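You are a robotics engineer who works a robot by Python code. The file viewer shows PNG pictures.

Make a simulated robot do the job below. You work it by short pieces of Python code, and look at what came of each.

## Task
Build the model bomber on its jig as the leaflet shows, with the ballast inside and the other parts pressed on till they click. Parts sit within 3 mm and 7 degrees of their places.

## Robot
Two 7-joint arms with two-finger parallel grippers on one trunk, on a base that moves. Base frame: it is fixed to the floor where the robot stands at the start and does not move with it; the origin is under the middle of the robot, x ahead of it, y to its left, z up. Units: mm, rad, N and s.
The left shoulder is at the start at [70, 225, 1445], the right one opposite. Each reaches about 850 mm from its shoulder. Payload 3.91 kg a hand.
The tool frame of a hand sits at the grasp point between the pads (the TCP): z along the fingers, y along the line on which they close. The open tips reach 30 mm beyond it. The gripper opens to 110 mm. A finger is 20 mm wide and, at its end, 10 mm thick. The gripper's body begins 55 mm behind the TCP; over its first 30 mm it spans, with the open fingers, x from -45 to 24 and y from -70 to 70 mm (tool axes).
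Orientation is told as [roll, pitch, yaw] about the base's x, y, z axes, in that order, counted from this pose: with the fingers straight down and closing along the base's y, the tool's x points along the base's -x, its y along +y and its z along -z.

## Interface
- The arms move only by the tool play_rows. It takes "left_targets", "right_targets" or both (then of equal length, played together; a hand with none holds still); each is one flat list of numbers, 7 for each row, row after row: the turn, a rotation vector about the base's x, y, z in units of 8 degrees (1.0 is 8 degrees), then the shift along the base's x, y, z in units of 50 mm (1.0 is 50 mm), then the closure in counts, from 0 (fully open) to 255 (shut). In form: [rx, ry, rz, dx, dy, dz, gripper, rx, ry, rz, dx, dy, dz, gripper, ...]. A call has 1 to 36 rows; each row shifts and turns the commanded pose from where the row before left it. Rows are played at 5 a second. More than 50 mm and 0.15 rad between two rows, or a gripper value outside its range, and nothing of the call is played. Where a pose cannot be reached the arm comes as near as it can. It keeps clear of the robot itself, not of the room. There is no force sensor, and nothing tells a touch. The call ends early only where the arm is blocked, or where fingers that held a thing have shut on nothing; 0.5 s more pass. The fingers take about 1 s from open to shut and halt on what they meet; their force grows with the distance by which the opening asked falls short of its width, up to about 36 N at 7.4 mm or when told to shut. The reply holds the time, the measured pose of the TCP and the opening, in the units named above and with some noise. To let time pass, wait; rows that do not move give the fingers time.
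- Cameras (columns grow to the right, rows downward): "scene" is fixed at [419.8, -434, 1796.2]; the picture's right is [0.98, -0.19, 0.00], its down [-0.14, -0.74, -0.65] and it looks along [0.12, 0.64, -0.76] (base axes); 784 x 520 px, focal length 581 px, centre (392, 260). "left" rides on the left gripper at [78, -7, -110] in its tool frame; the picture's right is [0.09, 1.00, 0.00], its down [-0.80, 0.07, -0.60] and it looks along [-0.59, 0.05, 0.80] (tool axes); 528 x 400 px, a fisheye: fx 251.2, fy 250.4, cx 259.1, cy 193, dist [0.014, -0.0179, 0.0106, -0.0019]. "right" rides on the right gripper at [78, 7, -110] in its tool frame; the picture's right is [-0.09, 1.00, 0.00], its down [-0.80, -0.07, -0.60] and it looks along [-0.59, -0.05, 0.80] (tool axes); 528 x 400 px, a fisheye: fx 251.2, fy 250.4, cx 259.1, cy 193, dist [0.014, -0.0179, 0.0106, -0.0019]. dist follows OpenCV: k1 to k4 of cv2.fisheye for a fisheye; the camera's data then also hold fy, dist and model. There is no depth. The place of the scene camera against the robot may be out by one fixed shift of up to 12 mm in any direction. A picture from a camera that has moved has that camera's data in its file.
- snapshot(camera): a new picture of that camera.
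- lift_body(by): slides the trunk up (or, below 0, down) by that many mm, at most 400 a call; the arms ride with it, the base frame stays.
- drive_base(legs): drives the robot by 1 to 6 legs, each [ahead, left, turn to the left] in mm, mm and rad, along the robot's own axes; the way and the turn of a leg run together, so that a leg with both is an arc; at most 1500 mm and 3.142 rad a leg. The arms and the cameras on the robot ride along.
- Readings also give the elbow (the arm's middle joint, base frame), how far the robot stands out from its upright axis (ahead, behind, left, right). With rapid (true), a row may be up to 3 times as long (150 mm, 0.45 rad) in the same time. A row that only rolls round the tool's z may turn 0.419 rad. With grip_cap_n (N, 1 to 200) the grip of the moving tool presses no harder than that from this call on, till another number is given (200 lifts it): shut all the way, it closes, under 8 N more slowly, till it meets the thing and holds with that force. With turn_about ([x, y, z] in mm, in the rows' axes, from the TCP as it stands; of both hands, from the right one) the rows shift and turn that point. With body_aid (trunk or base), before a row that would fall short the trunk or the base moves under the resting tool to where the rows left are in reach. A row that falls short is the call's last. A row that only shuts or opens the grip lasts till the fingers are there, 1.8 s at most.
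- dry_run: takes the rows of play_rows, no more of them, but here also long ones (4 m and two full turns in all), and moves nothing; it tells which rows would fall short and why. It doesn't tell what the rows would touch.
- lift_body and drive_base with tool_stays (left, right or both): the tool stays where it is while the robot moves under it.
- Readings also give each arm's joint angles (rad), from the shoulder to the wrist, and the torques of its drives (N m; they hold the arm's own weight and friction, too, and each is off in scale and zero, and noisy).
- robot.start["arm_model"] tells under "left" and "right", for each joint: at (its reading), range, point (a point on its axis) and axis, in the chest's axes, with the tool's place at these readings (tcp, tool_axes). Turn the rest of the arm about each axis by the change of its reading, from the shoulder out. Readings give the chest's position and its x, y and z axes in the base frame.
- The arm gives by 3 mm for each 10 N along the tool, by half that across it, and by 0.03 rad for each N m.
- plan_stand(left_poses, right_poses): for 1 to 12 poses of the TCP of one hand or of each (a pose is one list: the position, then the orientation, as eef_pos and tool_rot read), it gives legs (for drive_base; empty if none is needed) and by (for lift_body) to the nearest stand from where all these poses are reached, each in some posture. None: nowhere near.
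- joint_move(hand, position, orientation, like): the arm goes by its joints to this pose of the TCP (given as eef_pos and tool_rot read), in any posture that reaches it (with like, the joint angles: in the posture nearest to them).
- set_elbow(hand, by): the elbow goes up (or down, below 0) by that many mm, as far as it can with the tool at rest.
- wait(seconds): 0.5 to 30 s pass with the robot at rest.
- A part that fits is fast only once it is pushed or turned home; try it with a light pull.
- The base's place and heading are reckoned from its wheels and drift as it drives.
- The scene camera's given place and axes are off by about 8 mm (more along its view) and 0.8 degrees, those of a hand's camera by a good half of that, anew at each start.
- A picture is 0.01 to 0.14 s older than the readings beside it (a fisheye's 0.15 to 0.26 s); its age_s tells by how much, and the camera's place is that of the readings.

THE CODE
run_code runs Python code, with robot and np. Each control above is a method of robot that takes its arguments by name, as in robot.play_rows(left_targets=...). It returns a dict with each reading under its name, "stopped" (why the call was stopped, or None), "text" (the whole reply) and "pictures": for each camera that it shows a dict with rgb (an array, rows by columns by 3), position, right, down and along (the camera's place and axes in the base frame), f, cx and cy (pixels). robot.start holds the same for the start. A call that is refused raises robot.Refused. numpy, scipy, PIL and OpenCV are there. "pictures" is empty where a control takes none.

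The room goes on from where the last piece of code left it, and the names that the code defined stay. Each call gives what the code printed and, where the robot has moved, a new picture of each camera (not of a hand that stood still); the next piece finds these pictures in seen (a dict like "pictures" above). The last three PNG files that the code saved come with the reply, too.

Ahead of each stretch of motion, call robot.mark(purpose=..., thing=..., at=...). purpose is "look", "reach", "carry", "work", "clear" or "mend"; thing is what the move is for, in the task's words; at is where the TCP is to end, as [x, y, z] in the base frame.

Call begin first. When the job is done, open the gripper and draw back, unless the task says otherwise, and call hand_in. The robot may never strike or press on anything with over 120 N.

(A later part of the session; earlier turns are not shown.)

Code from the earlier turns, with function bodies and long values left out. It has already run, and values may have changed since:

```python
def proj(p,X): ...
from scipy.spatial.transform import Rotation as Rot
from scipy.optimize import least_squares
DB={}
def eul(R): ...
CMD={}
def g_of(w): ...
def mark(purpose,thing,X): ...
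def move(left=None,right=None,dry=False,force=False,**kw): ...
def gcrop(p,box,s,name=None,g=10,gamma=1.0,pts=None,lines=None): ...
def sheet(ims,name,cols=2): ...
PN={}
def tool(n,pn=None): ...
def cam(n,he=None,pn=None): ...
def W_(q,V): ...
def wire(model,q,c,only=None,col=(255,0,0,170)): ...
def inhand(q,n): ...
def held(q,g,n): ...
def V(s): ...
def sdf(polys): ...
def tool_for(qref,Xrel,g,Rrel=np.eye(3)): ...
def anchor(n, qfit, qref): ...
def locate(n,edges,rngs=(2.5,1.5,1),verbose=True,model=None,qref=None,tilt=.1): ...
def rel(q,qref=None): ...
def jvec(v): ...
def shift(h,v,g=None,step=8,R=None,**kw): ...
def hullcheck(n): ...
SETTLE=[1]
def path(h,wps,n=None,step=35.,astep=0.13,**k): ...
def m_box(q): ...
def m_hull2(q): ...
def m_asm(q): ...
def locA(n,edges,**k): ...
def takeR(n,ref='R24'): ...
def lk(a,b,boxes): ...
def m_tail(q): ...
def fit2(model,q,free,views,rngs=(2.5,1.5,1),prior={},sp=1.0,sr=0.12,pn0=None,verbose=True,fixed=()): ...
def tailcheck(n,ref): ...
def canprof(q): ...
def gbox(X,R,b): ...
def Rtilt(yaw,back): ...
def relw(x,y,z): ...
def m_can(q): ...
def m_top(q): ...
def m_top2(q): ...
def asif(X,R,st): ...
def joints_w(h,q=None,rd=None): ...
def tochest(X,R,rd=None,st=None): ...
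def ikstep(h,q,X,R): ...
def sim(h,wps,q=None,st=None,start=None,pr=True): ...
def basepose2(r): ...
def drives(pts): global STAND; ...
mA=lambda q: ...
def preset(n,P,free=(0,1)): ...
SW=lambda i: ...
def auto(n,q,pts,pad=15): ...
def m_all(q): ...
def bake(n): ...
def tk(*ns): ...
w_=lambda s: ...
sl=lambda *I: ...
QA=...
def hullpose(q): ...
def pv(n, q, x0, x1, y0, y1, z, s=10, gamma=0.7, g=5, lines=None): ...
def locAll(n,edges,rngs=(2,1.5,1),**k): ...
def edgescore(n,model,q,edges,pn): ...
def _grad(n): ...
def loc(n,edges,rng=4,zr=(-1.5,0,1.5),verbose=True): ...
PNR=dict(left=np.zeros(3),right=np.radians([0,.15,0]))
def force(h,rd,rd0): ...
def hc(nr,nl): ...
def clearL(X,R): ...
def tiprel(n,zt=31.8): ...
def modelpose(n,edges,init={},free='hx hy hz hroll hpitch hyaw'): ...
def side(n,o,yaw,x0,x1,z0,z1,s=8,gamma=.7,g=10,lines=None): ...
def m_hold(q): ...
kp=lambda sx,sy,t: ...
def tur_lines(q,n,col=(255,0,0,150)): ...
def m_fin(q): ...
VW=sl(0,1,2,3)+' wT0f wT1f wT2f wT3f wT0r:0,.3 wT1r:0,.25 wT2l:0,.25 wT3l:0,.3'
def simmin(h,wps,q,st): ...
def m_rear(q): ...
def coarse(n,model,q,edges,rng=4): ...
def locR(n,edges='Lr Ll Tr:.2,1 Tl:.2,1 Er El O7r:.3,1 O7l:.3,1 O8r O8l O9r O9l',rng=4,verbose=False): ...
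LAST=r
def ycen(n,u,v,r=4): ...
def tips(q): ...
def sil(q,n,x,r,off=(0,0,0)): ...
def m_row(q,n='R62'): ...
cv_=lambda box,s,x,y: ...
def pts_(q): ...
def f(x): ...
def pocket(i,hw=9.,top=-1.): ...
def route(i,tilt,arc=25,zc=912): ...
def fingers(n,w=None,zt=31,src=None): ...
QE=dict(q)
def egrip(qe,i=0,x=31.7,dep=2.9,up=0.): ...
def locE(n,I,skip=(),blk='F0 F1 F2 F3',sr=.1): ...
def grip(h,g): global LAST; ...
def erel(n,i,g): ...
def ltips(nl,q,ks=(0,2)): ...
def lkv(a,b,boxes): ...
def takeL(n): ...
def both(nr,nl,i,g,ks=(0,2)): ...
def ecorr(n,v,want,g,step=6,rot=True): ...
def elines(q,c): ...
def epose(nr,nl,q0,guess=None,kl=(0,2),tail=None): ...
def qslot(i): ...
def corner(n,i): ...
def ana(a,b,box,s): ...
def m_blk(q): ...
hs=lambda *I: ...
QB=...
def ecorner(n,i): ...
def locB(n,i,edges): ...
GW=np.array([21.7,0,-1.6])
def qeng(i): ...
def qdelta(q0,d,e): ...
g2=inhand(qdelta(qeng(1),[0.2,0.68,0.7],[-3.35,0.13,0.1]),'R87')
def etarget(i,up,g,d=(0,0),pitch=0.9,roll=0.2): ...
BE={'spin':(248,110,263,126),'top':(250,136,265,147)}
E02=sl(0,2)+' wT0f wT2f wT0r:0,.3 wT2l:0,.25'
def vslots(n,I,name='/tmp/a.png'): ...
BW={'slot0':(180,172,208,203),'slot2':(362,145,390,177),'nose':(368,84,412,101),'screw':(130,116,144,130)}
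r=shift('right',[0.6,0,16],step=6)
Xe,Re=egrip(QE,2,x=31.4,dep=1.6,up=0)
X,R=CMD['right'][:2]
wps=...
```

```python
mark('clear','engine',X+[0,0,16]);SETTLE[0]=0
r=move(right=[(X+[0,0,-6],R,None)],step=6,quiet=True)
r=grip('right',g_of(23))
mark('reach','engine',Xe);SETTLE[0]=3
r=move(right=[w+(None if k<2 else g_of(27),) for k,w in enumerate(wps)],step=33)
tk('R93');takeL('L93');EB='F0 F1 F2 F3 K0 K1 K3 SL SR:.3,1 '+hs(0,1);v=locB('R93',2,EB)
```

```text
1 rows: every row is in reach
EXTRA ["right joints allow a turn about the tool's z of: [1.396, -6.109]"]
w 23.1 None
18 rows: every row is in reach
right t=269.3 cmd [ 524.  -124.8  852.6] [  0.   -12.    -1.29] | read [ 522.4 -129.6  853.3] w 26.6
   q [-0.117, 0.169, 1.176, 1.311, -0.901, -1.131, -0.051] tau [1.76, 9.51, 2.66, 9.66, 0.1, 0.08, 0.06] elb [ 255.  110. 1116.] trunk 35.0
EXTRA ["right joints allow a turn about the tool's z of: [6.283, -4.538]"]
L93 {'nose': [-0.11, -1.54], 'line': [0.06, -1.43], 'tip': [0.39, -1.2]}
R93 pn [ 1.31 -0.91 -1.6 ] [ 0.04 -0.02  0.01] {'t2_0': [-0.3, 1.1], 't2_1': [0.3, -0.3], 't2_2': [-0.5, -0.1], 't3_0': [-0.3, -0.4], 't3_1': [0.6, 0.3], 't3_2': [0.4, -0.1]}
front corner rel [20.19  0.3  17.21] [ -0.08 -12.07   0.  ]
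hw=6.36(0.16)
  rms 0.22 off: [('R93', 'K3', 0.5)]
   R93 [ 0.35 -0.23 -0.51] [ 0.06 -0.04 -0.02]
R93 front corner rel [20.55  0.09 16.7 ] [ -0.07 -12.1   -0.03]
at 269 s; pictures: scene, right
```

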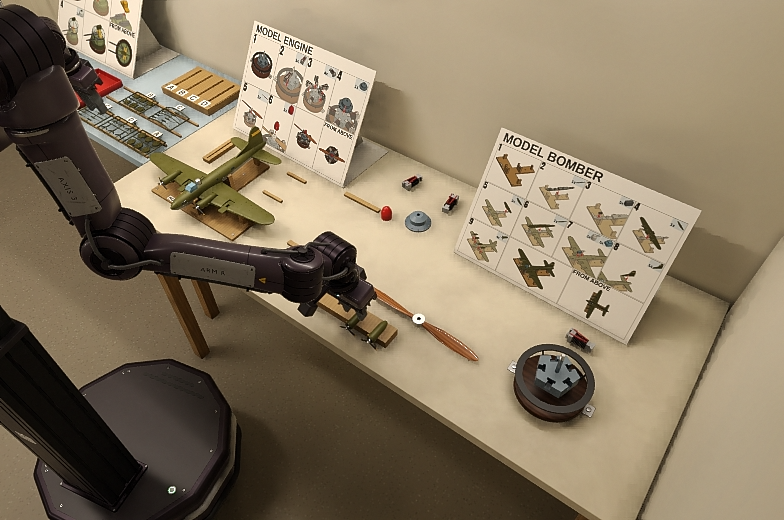

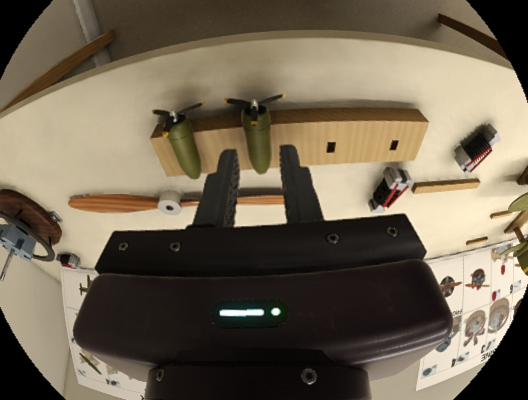

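```python
SETTLE[0]=2
r=shift('right',GW-v+[0,-0.85,0.25],step=7)
tk('R94');v=locB('R94',2,EB);print(force('right',r,DB['R93']['read']))
```

```text
4 rows: every row is in reach
right t=270.6 cmd [ 525.2 -125.7  834.6] [  0.   -12.    -1.29] | read [ 525.  -131.5  834.4] w 26.6
   q [-0.133, 0.192, 1.127, 1.243, -0.829, -1.068, -0.084] tau [1.49, 9.65, 2.67, 9.86, 0.11, 0.09, 0.02] elb [ 250.  103. 1123.] trunk 35.0
EXTRA ["right joints allow a turn about the tool's z of: [6.283, -4.538]"]
R94 pn [ 1.74 -0.79 -0.47] [ 0.04 -0.01 -0.03] {'t2_0': [-0.1, 0.9], 't2_1': [0.2, 0.2], 't2_2': [-0.3, -0.1], 't3_0': [-0.1, -0.4], 't3_2': [0.4, -0.2]}
front corner rel [21.41  0.17 -1.4 ] [ -0.12 -11.98  -0.09]
hw=6.26(0.15)
  rms 0.20 off: []
   R94 [ 0.07 -0.04 -0.21] [ 0.05 -0.   -0.05]
R94 front corner rel [21.48  0.14 -1.61] [ -0.1  -11.98  -0.12]
[-0.7  0.2  0.9]
at 271 s; pictures: scene, right
```

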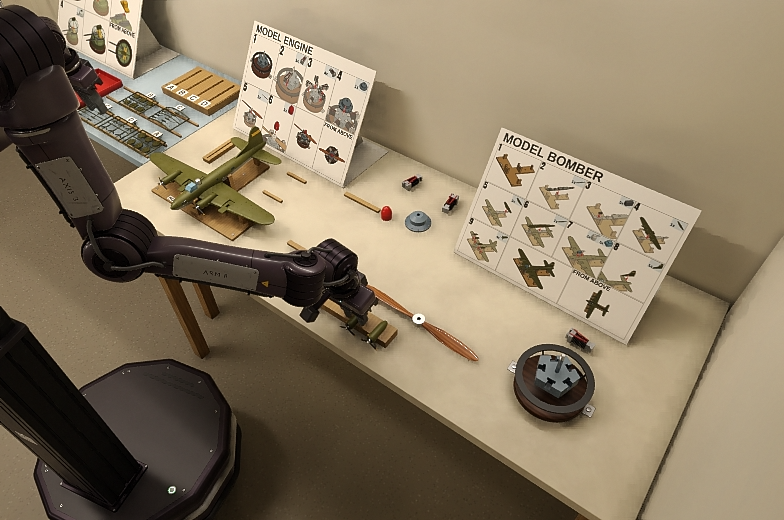

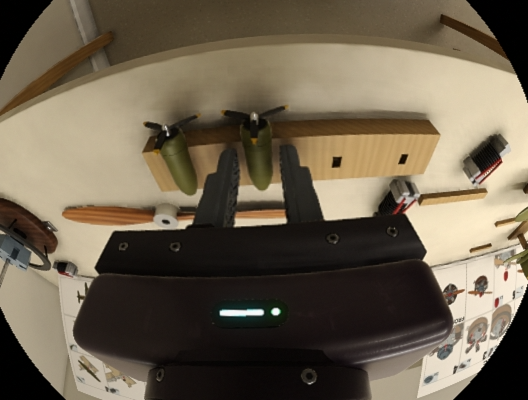

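```python
r=grip('right',255)
tk('R95');PN['R95']=np.r_[tool('R94')[0]-tool('R95')[0],Rot.from_matrix(tool('R94')[1]@tool('R95')[1].T).as_rotvec()]
fit2(m_blk,QB,'hw',[('R95',EB)],rngs=(1.5,1.2,1),sp=.5,sr=.08,pn0=PN['R95'].copy());ecorner('R95',2)
for n in('R94','R95'): print(n,rel(epose(n,None,qeng(2)),qeng(2)))
ana('R94','R95',(130,90,390,210),5).save('/tmp/a.png')
```

```text
w 16.2 None
hw=6.29(0.16)
  rms 0.19 off: [('R95', 'K3', 0.6)]
   R95 [-0.39 -0.22  0.06] [-0.   -0.09 -0.04]
R95 front corner rel [21.1  -0.09 -1.55] [ -0.11 -11.99  -0.11]
 res [-0.  0.  0. -0. -0. -0.]
R94 (array([-0.66,  0.12,  0.6 ]), array([-0.05, -1.13, -0.32]))
 res [-0.   0.   0.1  0.  -0.  -0. ]
R95 (array([-0.41,  0.1 ,  0.8 ]), array([-0.56, -0.74, -1.  ]))
at 271 s; pictures: scene, right, a.png
```

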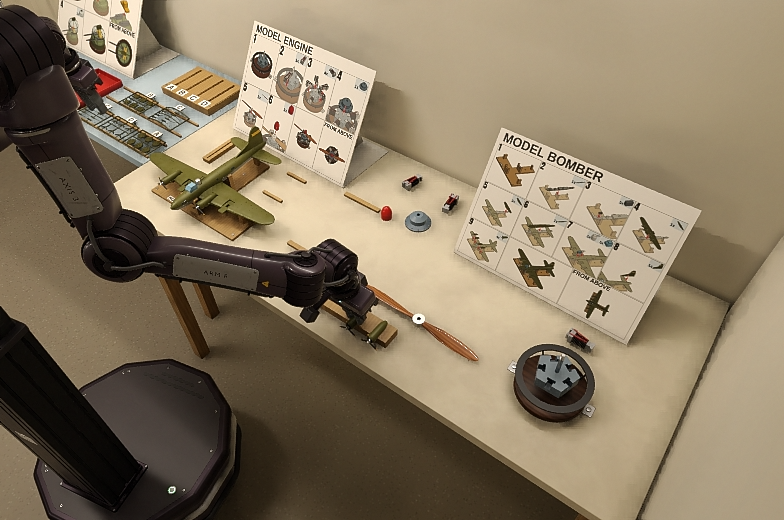

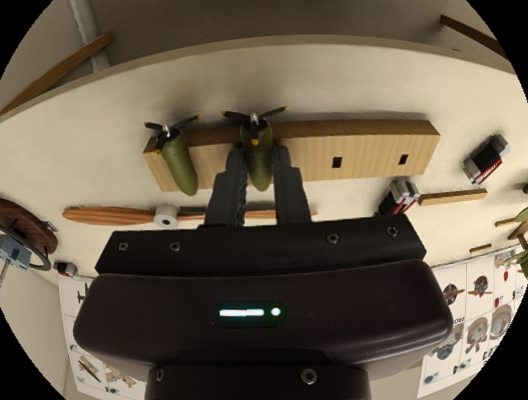

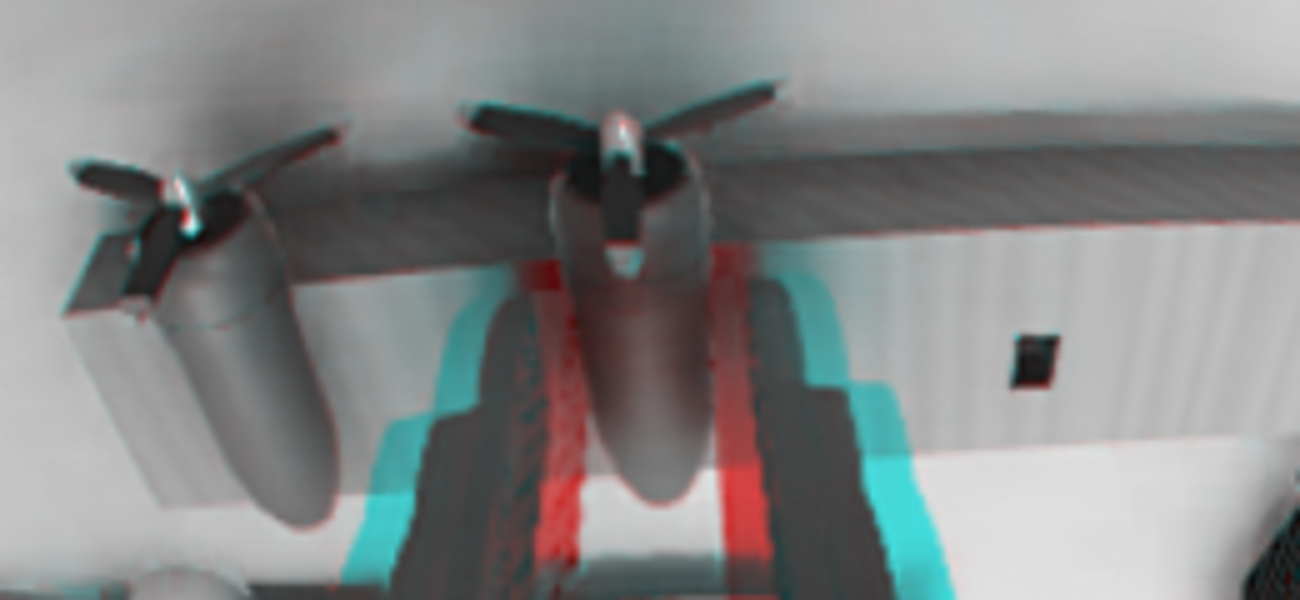

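```python
g3=inhand(qdelta(qeng(2),[0.1,0,0.1],[-0.4,0.1,-0.1]),'R95')
Xt,Rt=etarget(2,14,g3);Rt=Rot.from_euler('xyz',[-.15,-.05,.8],degrees=True).as_matrix()@Rt;Xt=Xt+[-1.8,-0.5,0];print(Xt,eul(Rt))
X,R=CMD['right'][:2]
wps=[(X+[0,0,14],R),(X+[20,45,42],R),(np.array([593,70,888.]),R),(np.array([605,235,908.]),Rt),(np.array([586,395,916.]),Rt),(np.array([Xt[0]+1,Xt[1]-10,911.]),Rt),(Xt+[0,0,18],Rt),(Xt,Rt)]
q_=simmin('right',wps,LAST['right_joint angles'],None)
mark('carry','engine',Xt+[0,0,-14]);SETTLE[0]=0
r=move(right=[wps[0]+(None,)],step=7,quiet=True);SETTLE[0]=3
r=move(right=[w+(None,) for w in wps[1:]],step=30)
tk('R96');takeL('L94');lk('R95','R96',BE);print(tool('R96')[0],eul(tool('R96')[1]))
a=gcrop(DB['R96'],(60,60,420,220),4,gamma=.7,g=0,lines=wire(m_all,QA,cam('R96'),only=VW.split()),pts=np.r_[proj(cam('R96'),W_(qslot(3),tips(QE))),proj(cam('R96'),W_(qslot(1),tips(QE)))]);b=gcrop(DB['L94'],(0,10,120,100),8,gamma=.7,g=0);sheet([a,b],'/tmp/a.png',cols=1)
```

```text
in hand: origin [30.2   0.04 25.02] rpy [-0.29 12.09  0.03]
[576.635 453.493 876.932] [  0.713 -11.105  -1.075]
  end [ 0.11  0.09 -0.69  1.46  0.04 -1.37  0.9 ] min q2 -0.05 q6 -1.46 max|q5| 0.91 minq4 1.25
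3 rows: every row is in reach
EXTRA ["right joints allow a turn about the tool's z of: [6.283, -4.538]"]
22 rows: every row is in reach
right t=278.2 cmd [576.6 453.5 876.9] [  0.71 -11.1   -1.08] | read [574.3 447.4 878.5] w 16.2
   q [0.077, 0.113, -0.686, 1.508, 0.065, -1.361, 0.864] tau [5.84, -3.91, 2.09, 10.26, 0.21, 0.09, 0.0] elb [ 305.  167. 1111.] trunk 35.0
EXTRA ["right joints allow a turn about the tool's z of: [1.745, -6.283]"]
L94 {'nose': [-0.83, -1.26], 'line': [-0.64, -1.11], 'tip': [-0.75, -1.07]}
spin [0.05 0.44] | top [-0.17  0.12] | 
[580.612 452.398 877.008] [  0.909 -11.292  -1.22 ]
at 278 s; pictures: scene, right, a.png
```

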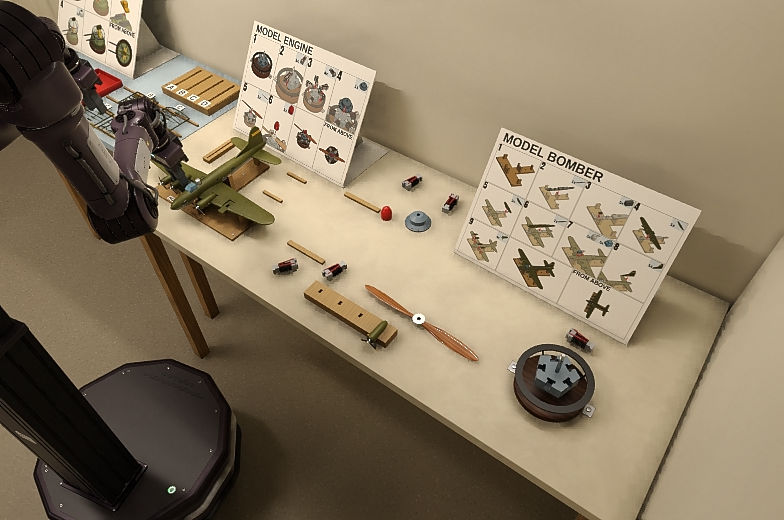

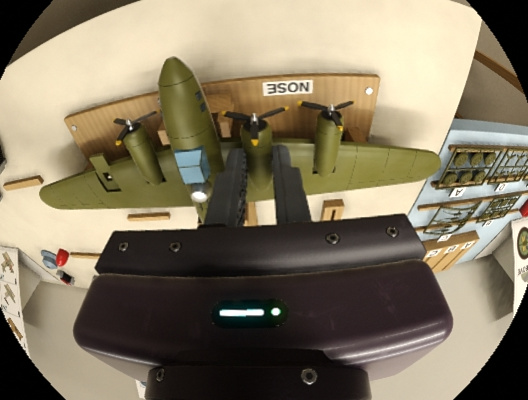

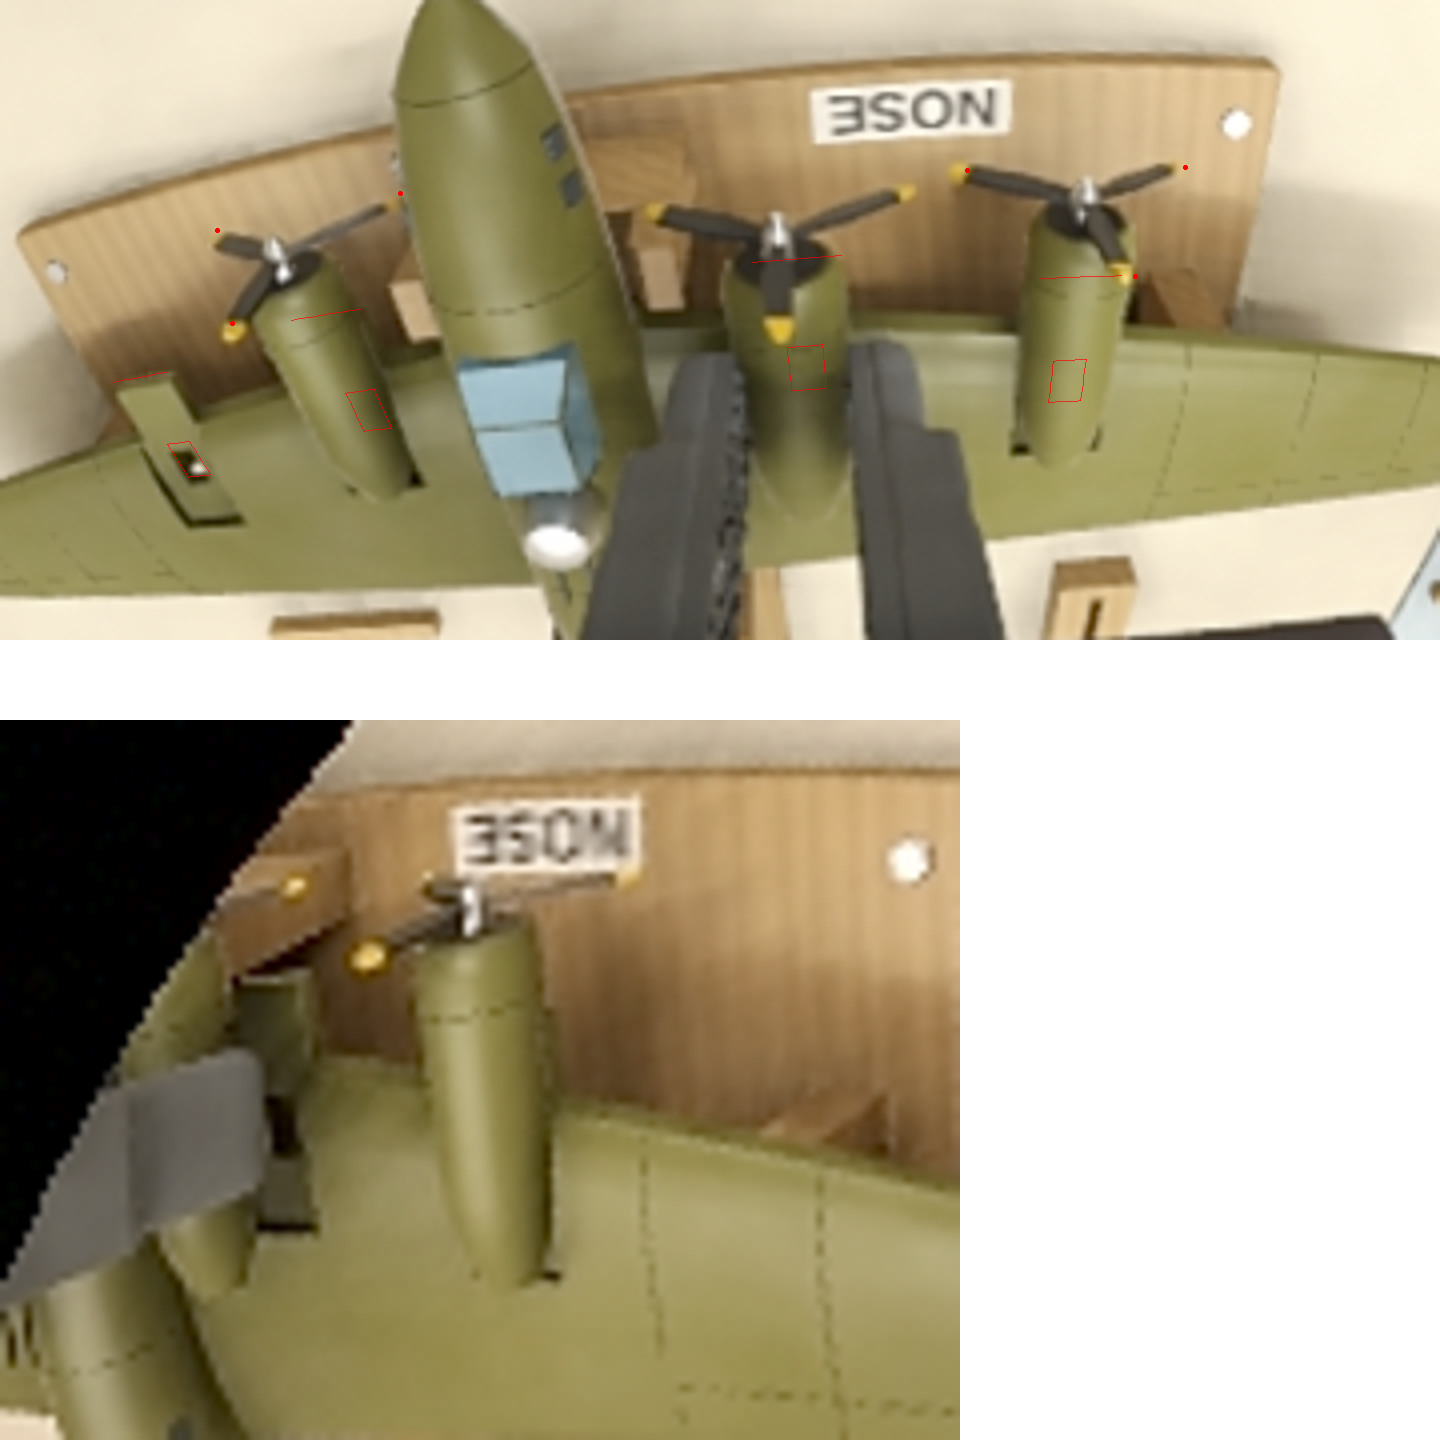

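```python
def locP(n,keys,init=None,sr=.2):
    sc=np.array([1,1,1,.005,.005,.005]);base=np.r_[0,1.5,0,PNR['right']];PN[n]=base.copy() if init is None else init.copy();P={k:W_(qslot(k[0]),tips(QE)[k[1]]) for k in keys}
    for it in range(3):
        c=cam(n);ob={k:np.array(ycen(n,*proj(c,P[k]),r=5 if it==0 else 4)) for k in keys}
        def f(x):
            c=cam(n,None,x*sc);r=np.concatenate([proj(c,P[k])-uv for k,uv in ob.items()])/.35
            return np.r_[np.sign(r)*np.sqrt(2*(np.sqrt(1+r*r)-1)),(x[:3]-base[:3])/1.5,(x[3:]*.005-base[3:])/np.radians([.13,.13,sr*2])]
        s=least_squares(f,PN[n]/sc);PN[n]=s.x*sc
    c=cam(n);print(n,'pn',PN[n][:3].round(2),np.degrees(PN[n][3:]).round(2),{k:(proj(c,P[k])-uv).round(1).tolist() for k,uv in ob.items()})
K13=[(3,0),(3,1),(3,2),(1,0),(1,1)]
locP('R96',K13);v=erel('R96',2,g3);print(rel(epose('R96',None,held(QE,g3,'R96')),qslot(2)))
vj=both('R96','L94',2,g3,ks=(2,))
vslots('R96',(0,))
```

```text
R96 pn [-0.59  1.25  0.78] [ 0.22  0.07 -0.58] {(3, 0): [0.3, 0.2], (3, 1): [0.1, -0.2], (3, 2): [-0.9, -0.1], (1, 0): [-0.9, -0.3], (1, 1): [0.6, 1.3]}
R96 peg rel slot [ 1.7  -0.09 14.92] [0.47 0.73 0.11]
 res [-0.   0.   0.1  0.  -0.  -0. ]
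(array([ 1.1 , -0.08, 16.38]), array([ 0.59,  0.21, -1.05]))
  tip 2 [-1.13 -0.1   1.44] [0.3, 0.3]
R96 peg rel slot [ 1.7  -0.09 14.92] [0.47 0.73 0.11]
  joint [ 0.57 -0.2  16.36]
at 278 s; pictures: a.png
```

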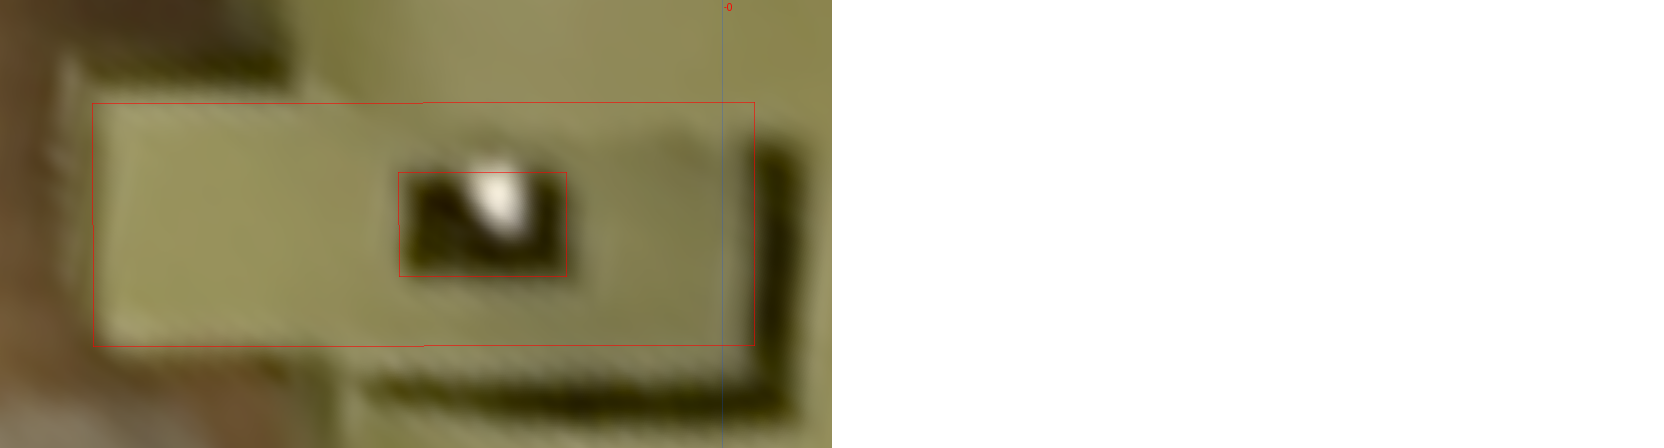

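```python
SETTLE[0]=2
r=ecorr('R96',v,[0.2,0,6.5],g3,rot=False)
tk('R97');takeL('L95');locP('R97',K13,init=PN['R96']);v=erel('R97',2,g3);vj=both('R97','L95',2,g3,ks=(2,));print(force('right',r,DB['R96']['read']))
```

```text
3 rows: every row is in reach
right t=279.3 cmd [575.1 453.7 868.5] [  0.71 -11.1   -1.08] | read [574.  448.4 869. ] w 16.2
   q [0.077, 0.112, -0.691, 1.48, 0.068, -1.335, 0.866] tau [5.97, -4.13, 2.22, 10.71, 0.25, 0.03, 0.04] elb [ 305.  170. 1111.] trunk 35.0
EXTRA ["right joints allow a turn about the tool's z of: [1.571, -6.283]"]
L95 {'nose': [-0.82, -1.21], 'line': [-0.64, -1.05], 'tip': [-0.72, -1.03]}
R97 pn [ 1.03  0.36 -0.12] [ 0.24  0.04 -0.76] {(3, 0): [0.2, 0.1], (3, 1): [0.0, -0.3], (3, 2): [-0.4, 0.1], (1, 0): [-0.6, -0.3], (1, 1): [1.6, 0.8]}
R97 peg rel slot [ 1.1  -1.    5.44] [0.44 0.75 0.04]
  tip 2 [ 1.73  1.27 -8.14] [2.5, 2.5]
R97 peg rel slot [ 1.1  -1.    5.44] [0.44 0.75 0.04]
  joint [ 2.82  0.26 -2.69]
[-0.6 -0.4  1.6]
at 279 s; pictures: scene, right
```

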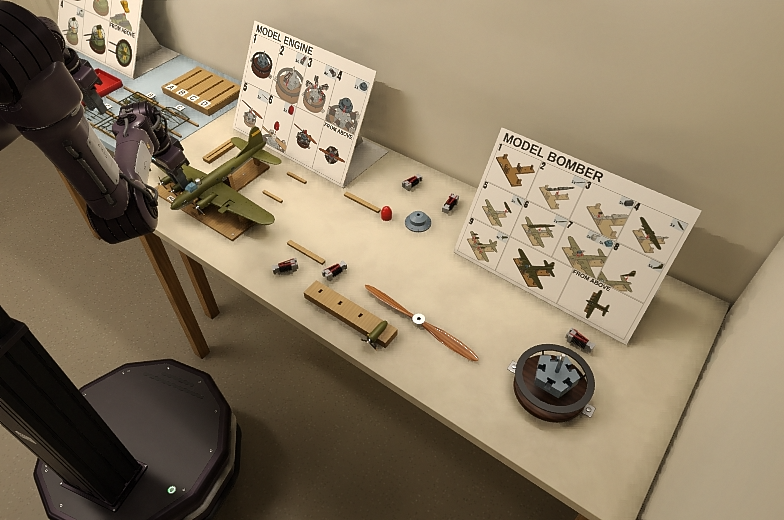

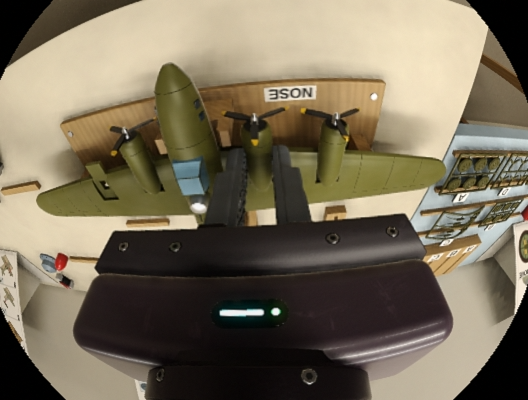

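```python
fit2(m_all,QA,'hx',[('R97','wE0f wE0b wE0r wT0f wT0b:0,.7')],rngs=(1.5,1.2,1),sp=.3,sr=.1,pn0=PN['R97'].copy(),prior=dict(hx=.01));erel('R97',2,g3);locP('R97',K13[:4],init=PN['R97']);v=erel('R97',2,g3)
ims=[gcrop(DB[nl],(15,20,75,85),11,gamma=.7,g=0,pts=np.r_[proj(cam(nl),W_(held(QE,g3,nr),tips(QE))),proj(cam(nl),W_(qslot(3),tips(QE)))]+DB[nl]['duv']) for nl,nr in(('L94','R96'),('L95','R97'))];sheet(ims,'/tmp/a.png')
gcrop(DB['R97'],(75,90,375,205),5,'/tmp/b.png',gamma=.7,g=0,lines=wire(m_all,QA,cam('R97'),only=VW.split()),pts=np.r_[proj(cam('R97'),W_(qslot(3),tips(QE))),proj(cam('R97'),W_(qslot(1),tips(QE))),proj(cam('R97'),W_(held(QE,g3,'R97'),tips(QE)))])
```

```text
hx=-60.16(0.01)
  rms 0.31 off: [('R97', 'wT0b', 0.51)]
   R97 [-0.17  0.16 -0.13] [ 0.29  0.02 -0.79]
R97 peg rel slot [ 0.94 -0.83  5.32] [ 0.48  0.73 -0.  ]
R97 pn [0.78 0.28 0.1 ] [ 0.21  0.09 -0.92] {(3, 0): [0.1, 0.1], (3, 1): [0.1, -0.2], (3, 2): [-0.5, 0.1], (1, 0): [-0.0, 0.1]}
R97 peg rel slot [ 0.82 -1.16  5.64] [ 0.4   0.79 -0.13]
at 279 s; pictures: a.png, b.png
```

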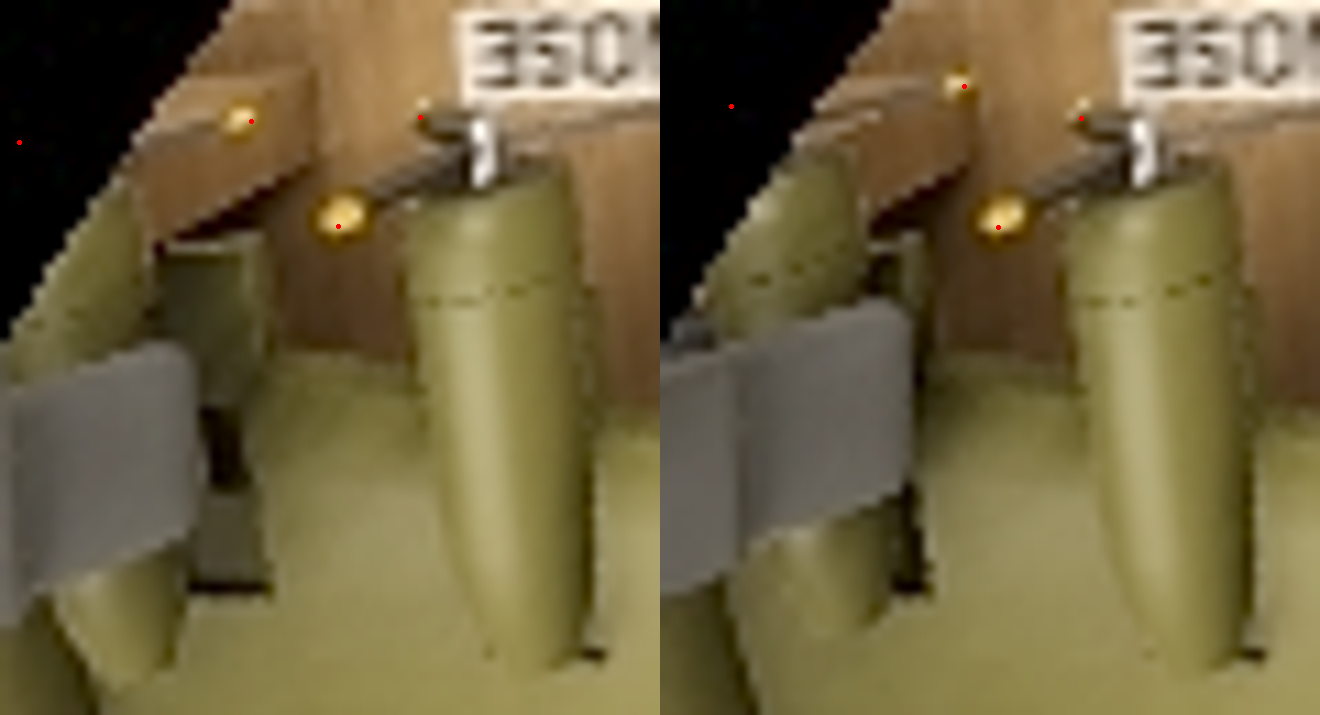

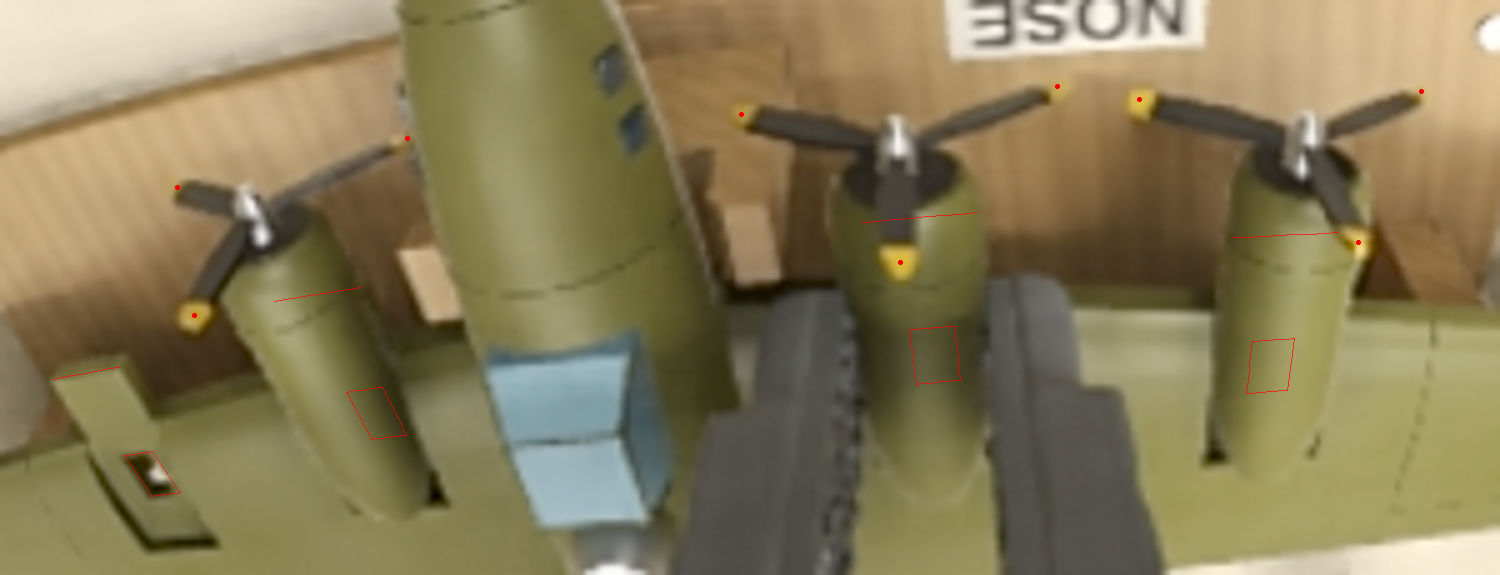

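```python
X,R=CMD['right'][:2]
r=move(right=[(X+jvec([-0.7,1.0,-0.6]),R,None),(X+jvec([-0.9,1.0,-6.4]),R,None)],step=1.8)
tk('R98');takeL('L96');locP('R98',K13[:4],init=PN['R97']);v=erel('R98',2,g3);print(force('right',r,DB['R97']['read']));lk('R97','R98',BE)
sheet([gcrop(DB[nl],(15,20,75,85),11,gamma=.7,g=0) for nl in('L95','L96')],'/tmp/a.png')
```

```text
5 rows: every row is in reach
right t=280.8 cmd [574.2 454.7 862.1] [  0.71 -11.1   -1.08] | read [574.1 449.4 862.6] w 16.2
   q [0.086, 0.11, -0.705, 1.457, 0.077, -1.321, 0.871] tau [5.62, -3.91, 2.36, 9.45, 0.19, 0.09, -0.01] elb [ 307.  169. 1109.] trunk 35.0
EXTRA ["right joints allow a turn about the tool's z of: [1.571, -6.283]"]
L96 {'nose': [-0.72, -1.13], 'line': [-0.5, -0.23], 'tip': [-0.36, 0.0]}
R98 pn [-0.45  1.2  -0.95] [ 0.2   0.09 -0.7 ] {(3, 0): [0.3, 0.1], (3, 1): [0.0, 0.1], (3, 2): [-0.6, -0.4], (1, 0): [0.0, -0.0]}
R98 peg rel slot [-0.16 -0.39  0.21] [ 0.05  0.56 -0.12]
[ 1.9  1.3 -4.3]
spin [-0.1  -0.11] | top [ 0.03 -0.07] |
at 281 s; pictures: scene, right, a.png
```

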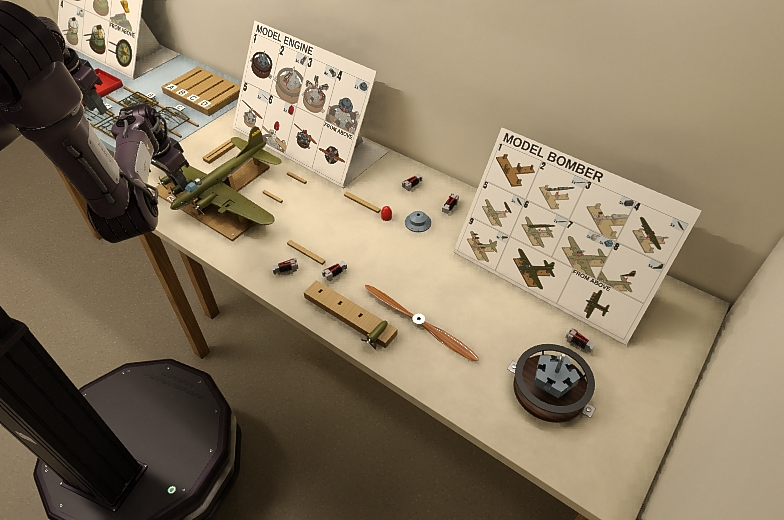

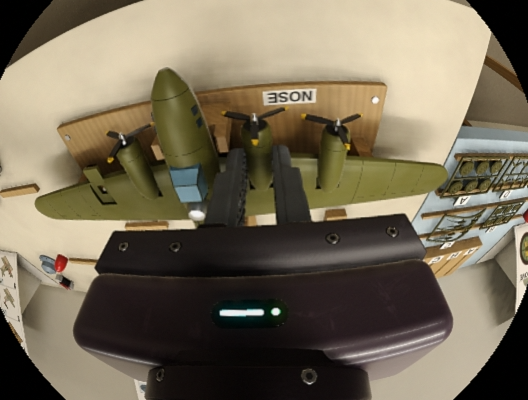

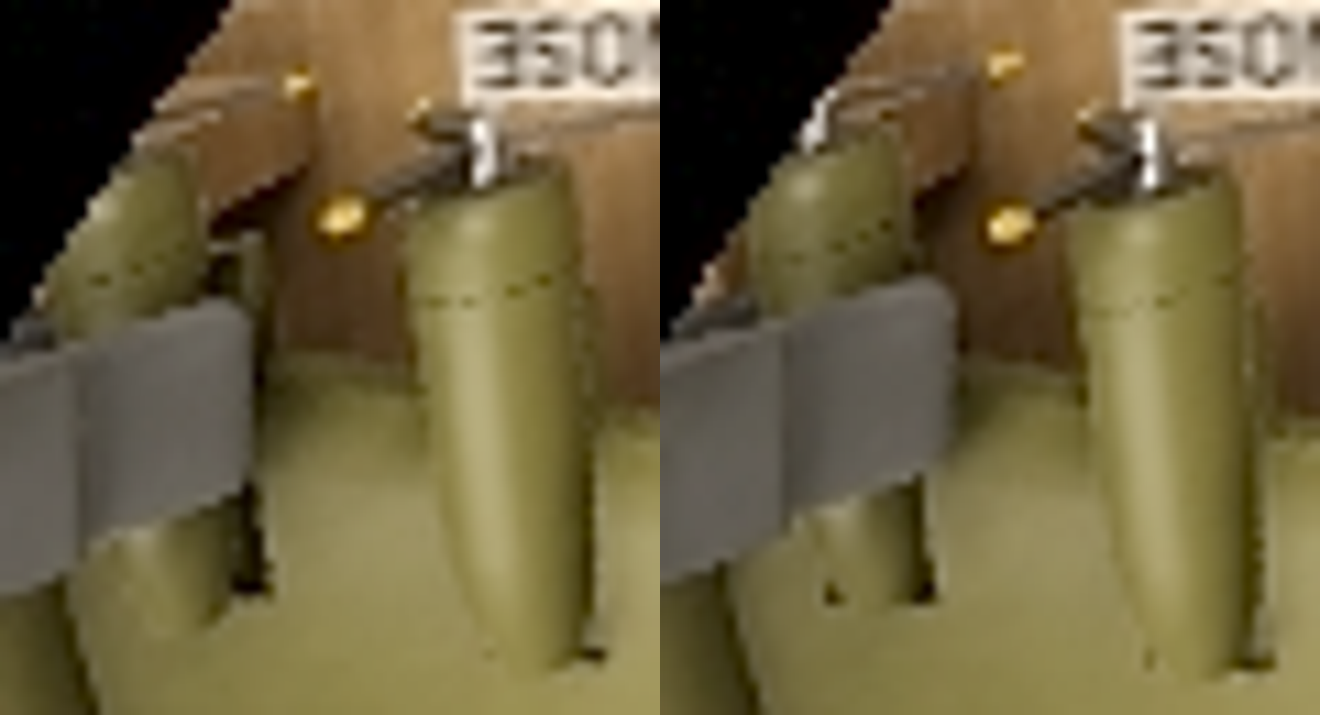

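```python
mark('work','engine',CMD['right'][0]+[0,0,-1])
r=shift('right',[-0.8,0,-10],step=3)
tk('R99');takeL('L97');locP('R99',K13[:4],init=PN['R98']);v=erel('R99',2,g3);print(force('right',r,DB['R97']['read']));lk('R97','R99',BE)
ana('R98','R99',(60,70,410,220),4).save('/tmp/a.png')
```

```text
5 rows: every row is in reach
right t=282.3 cmd [573.4 454.7 852.1] [  0.71 -11.1   -1.08] | read [573.7 449.5 862.1] w 16.2
   q [0.087, 0.105, -0.703, 1.447, 0.077, -1.311, 0.869] tau [1.51, -1.7, 0.66, 1.54, -0.16, 0.47, 0.0] elb [ 306.  173. 1109.] trunk 35.0
EXTRA ["right joints allow a turn about the tool's z of: [1.396, -6.283]"]
L97 {'nose': [-0.14, -0.75], 'line': [-0.02, -0.01], 'tip': [0.44, 0.34]}
R99 pn [0.08 0.1  0.31] [ 0.19  0.11 -0.65] {(3, 0): [0.3, 0.3], (3, 1): [-0.0, 0.0], (3, 2): [-0.7, -0.6], (1, 0): [0.0, 0.0]}
R99 peg rel slot [-0.09 -0.27  0.07] [ 0.49  0.3  -0.12]
[  9.2   8.5 -30.7]
spin [-0.17 -0.39] | top [ 0.44 -0.73] |
at 282 s; pictures: scene, a.png
```

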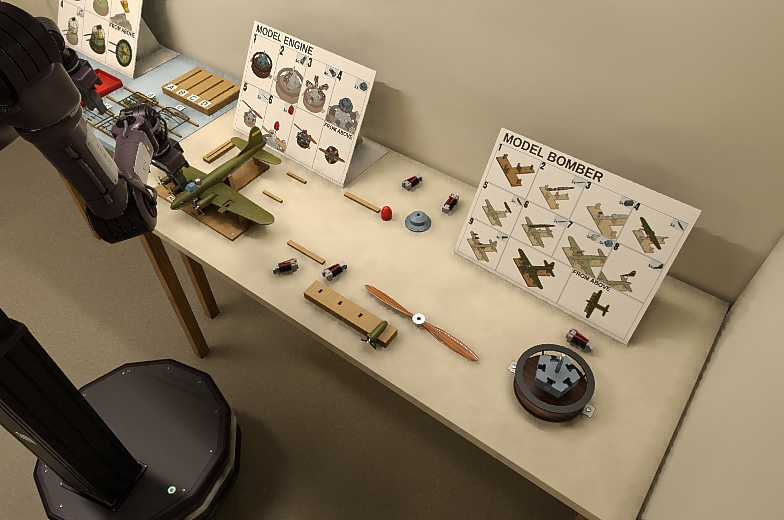

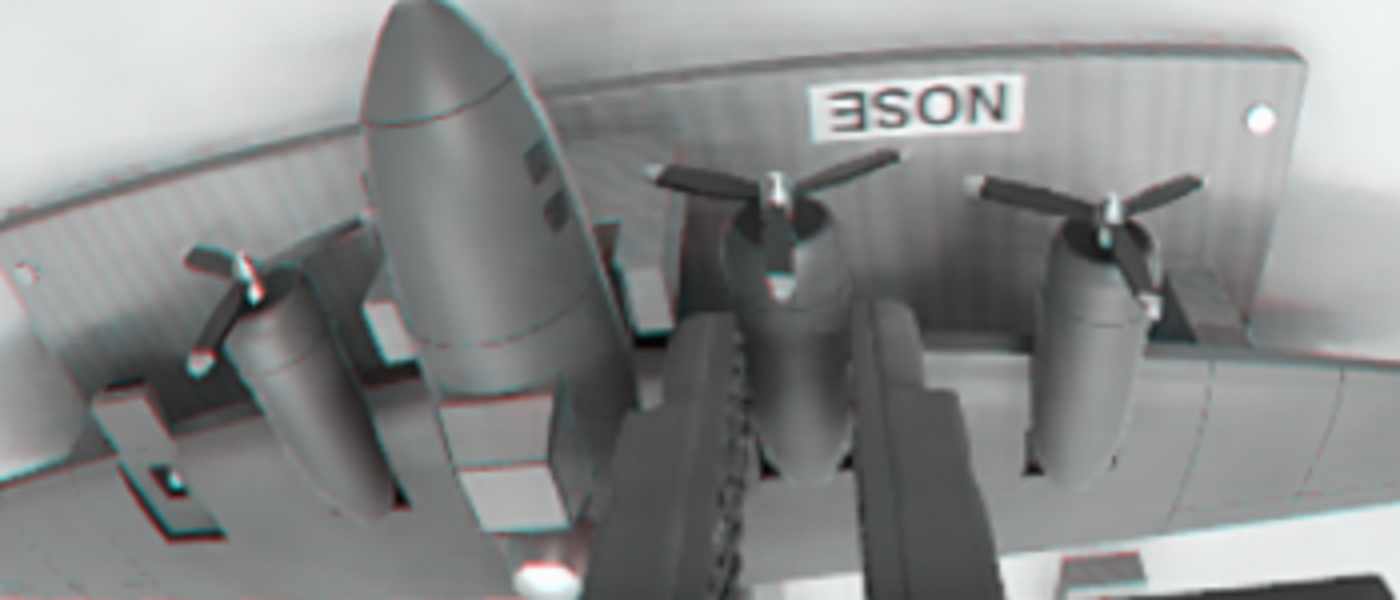

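```python
r=shift('right',[0.6,0,15.5],step=6)
tk('R100');takeL('L98');print(force('right',r,DB['R97']['read']))
sheet([ana('R99','R100',(60,70,410,220),4),ana('L96','L98',(0,10,175,115),8)],'/tmp/a.png',cols=1)
```

```text
4 rows: every row is in reach
right t=283.6 cmd [574.  454.7 867.6] [  0.71 -11.1   -1.08] | read [574.8 449.2 868.6] w 16.2
   q [0.077, 0.11, -0.696, 1.477, 0.073, -1.332, 0.864] tau [5.69, -4.25, 0.87, 11.01, 0.17, -0.19, 0.15] elb [ 304.  172. 1112.] trunk 35.0
EXTRA ["right joints allow a turn about the tool's z of: [1.571, -6.283]"]
L98 {'nose': [-0.76, -1.39], 'line': [-0.67, 1.41], 'tip': [-2.61, 1.49]}
[-2.1 -0.1  1.4]
at 284 s; pictures: scene, right, a.png
```

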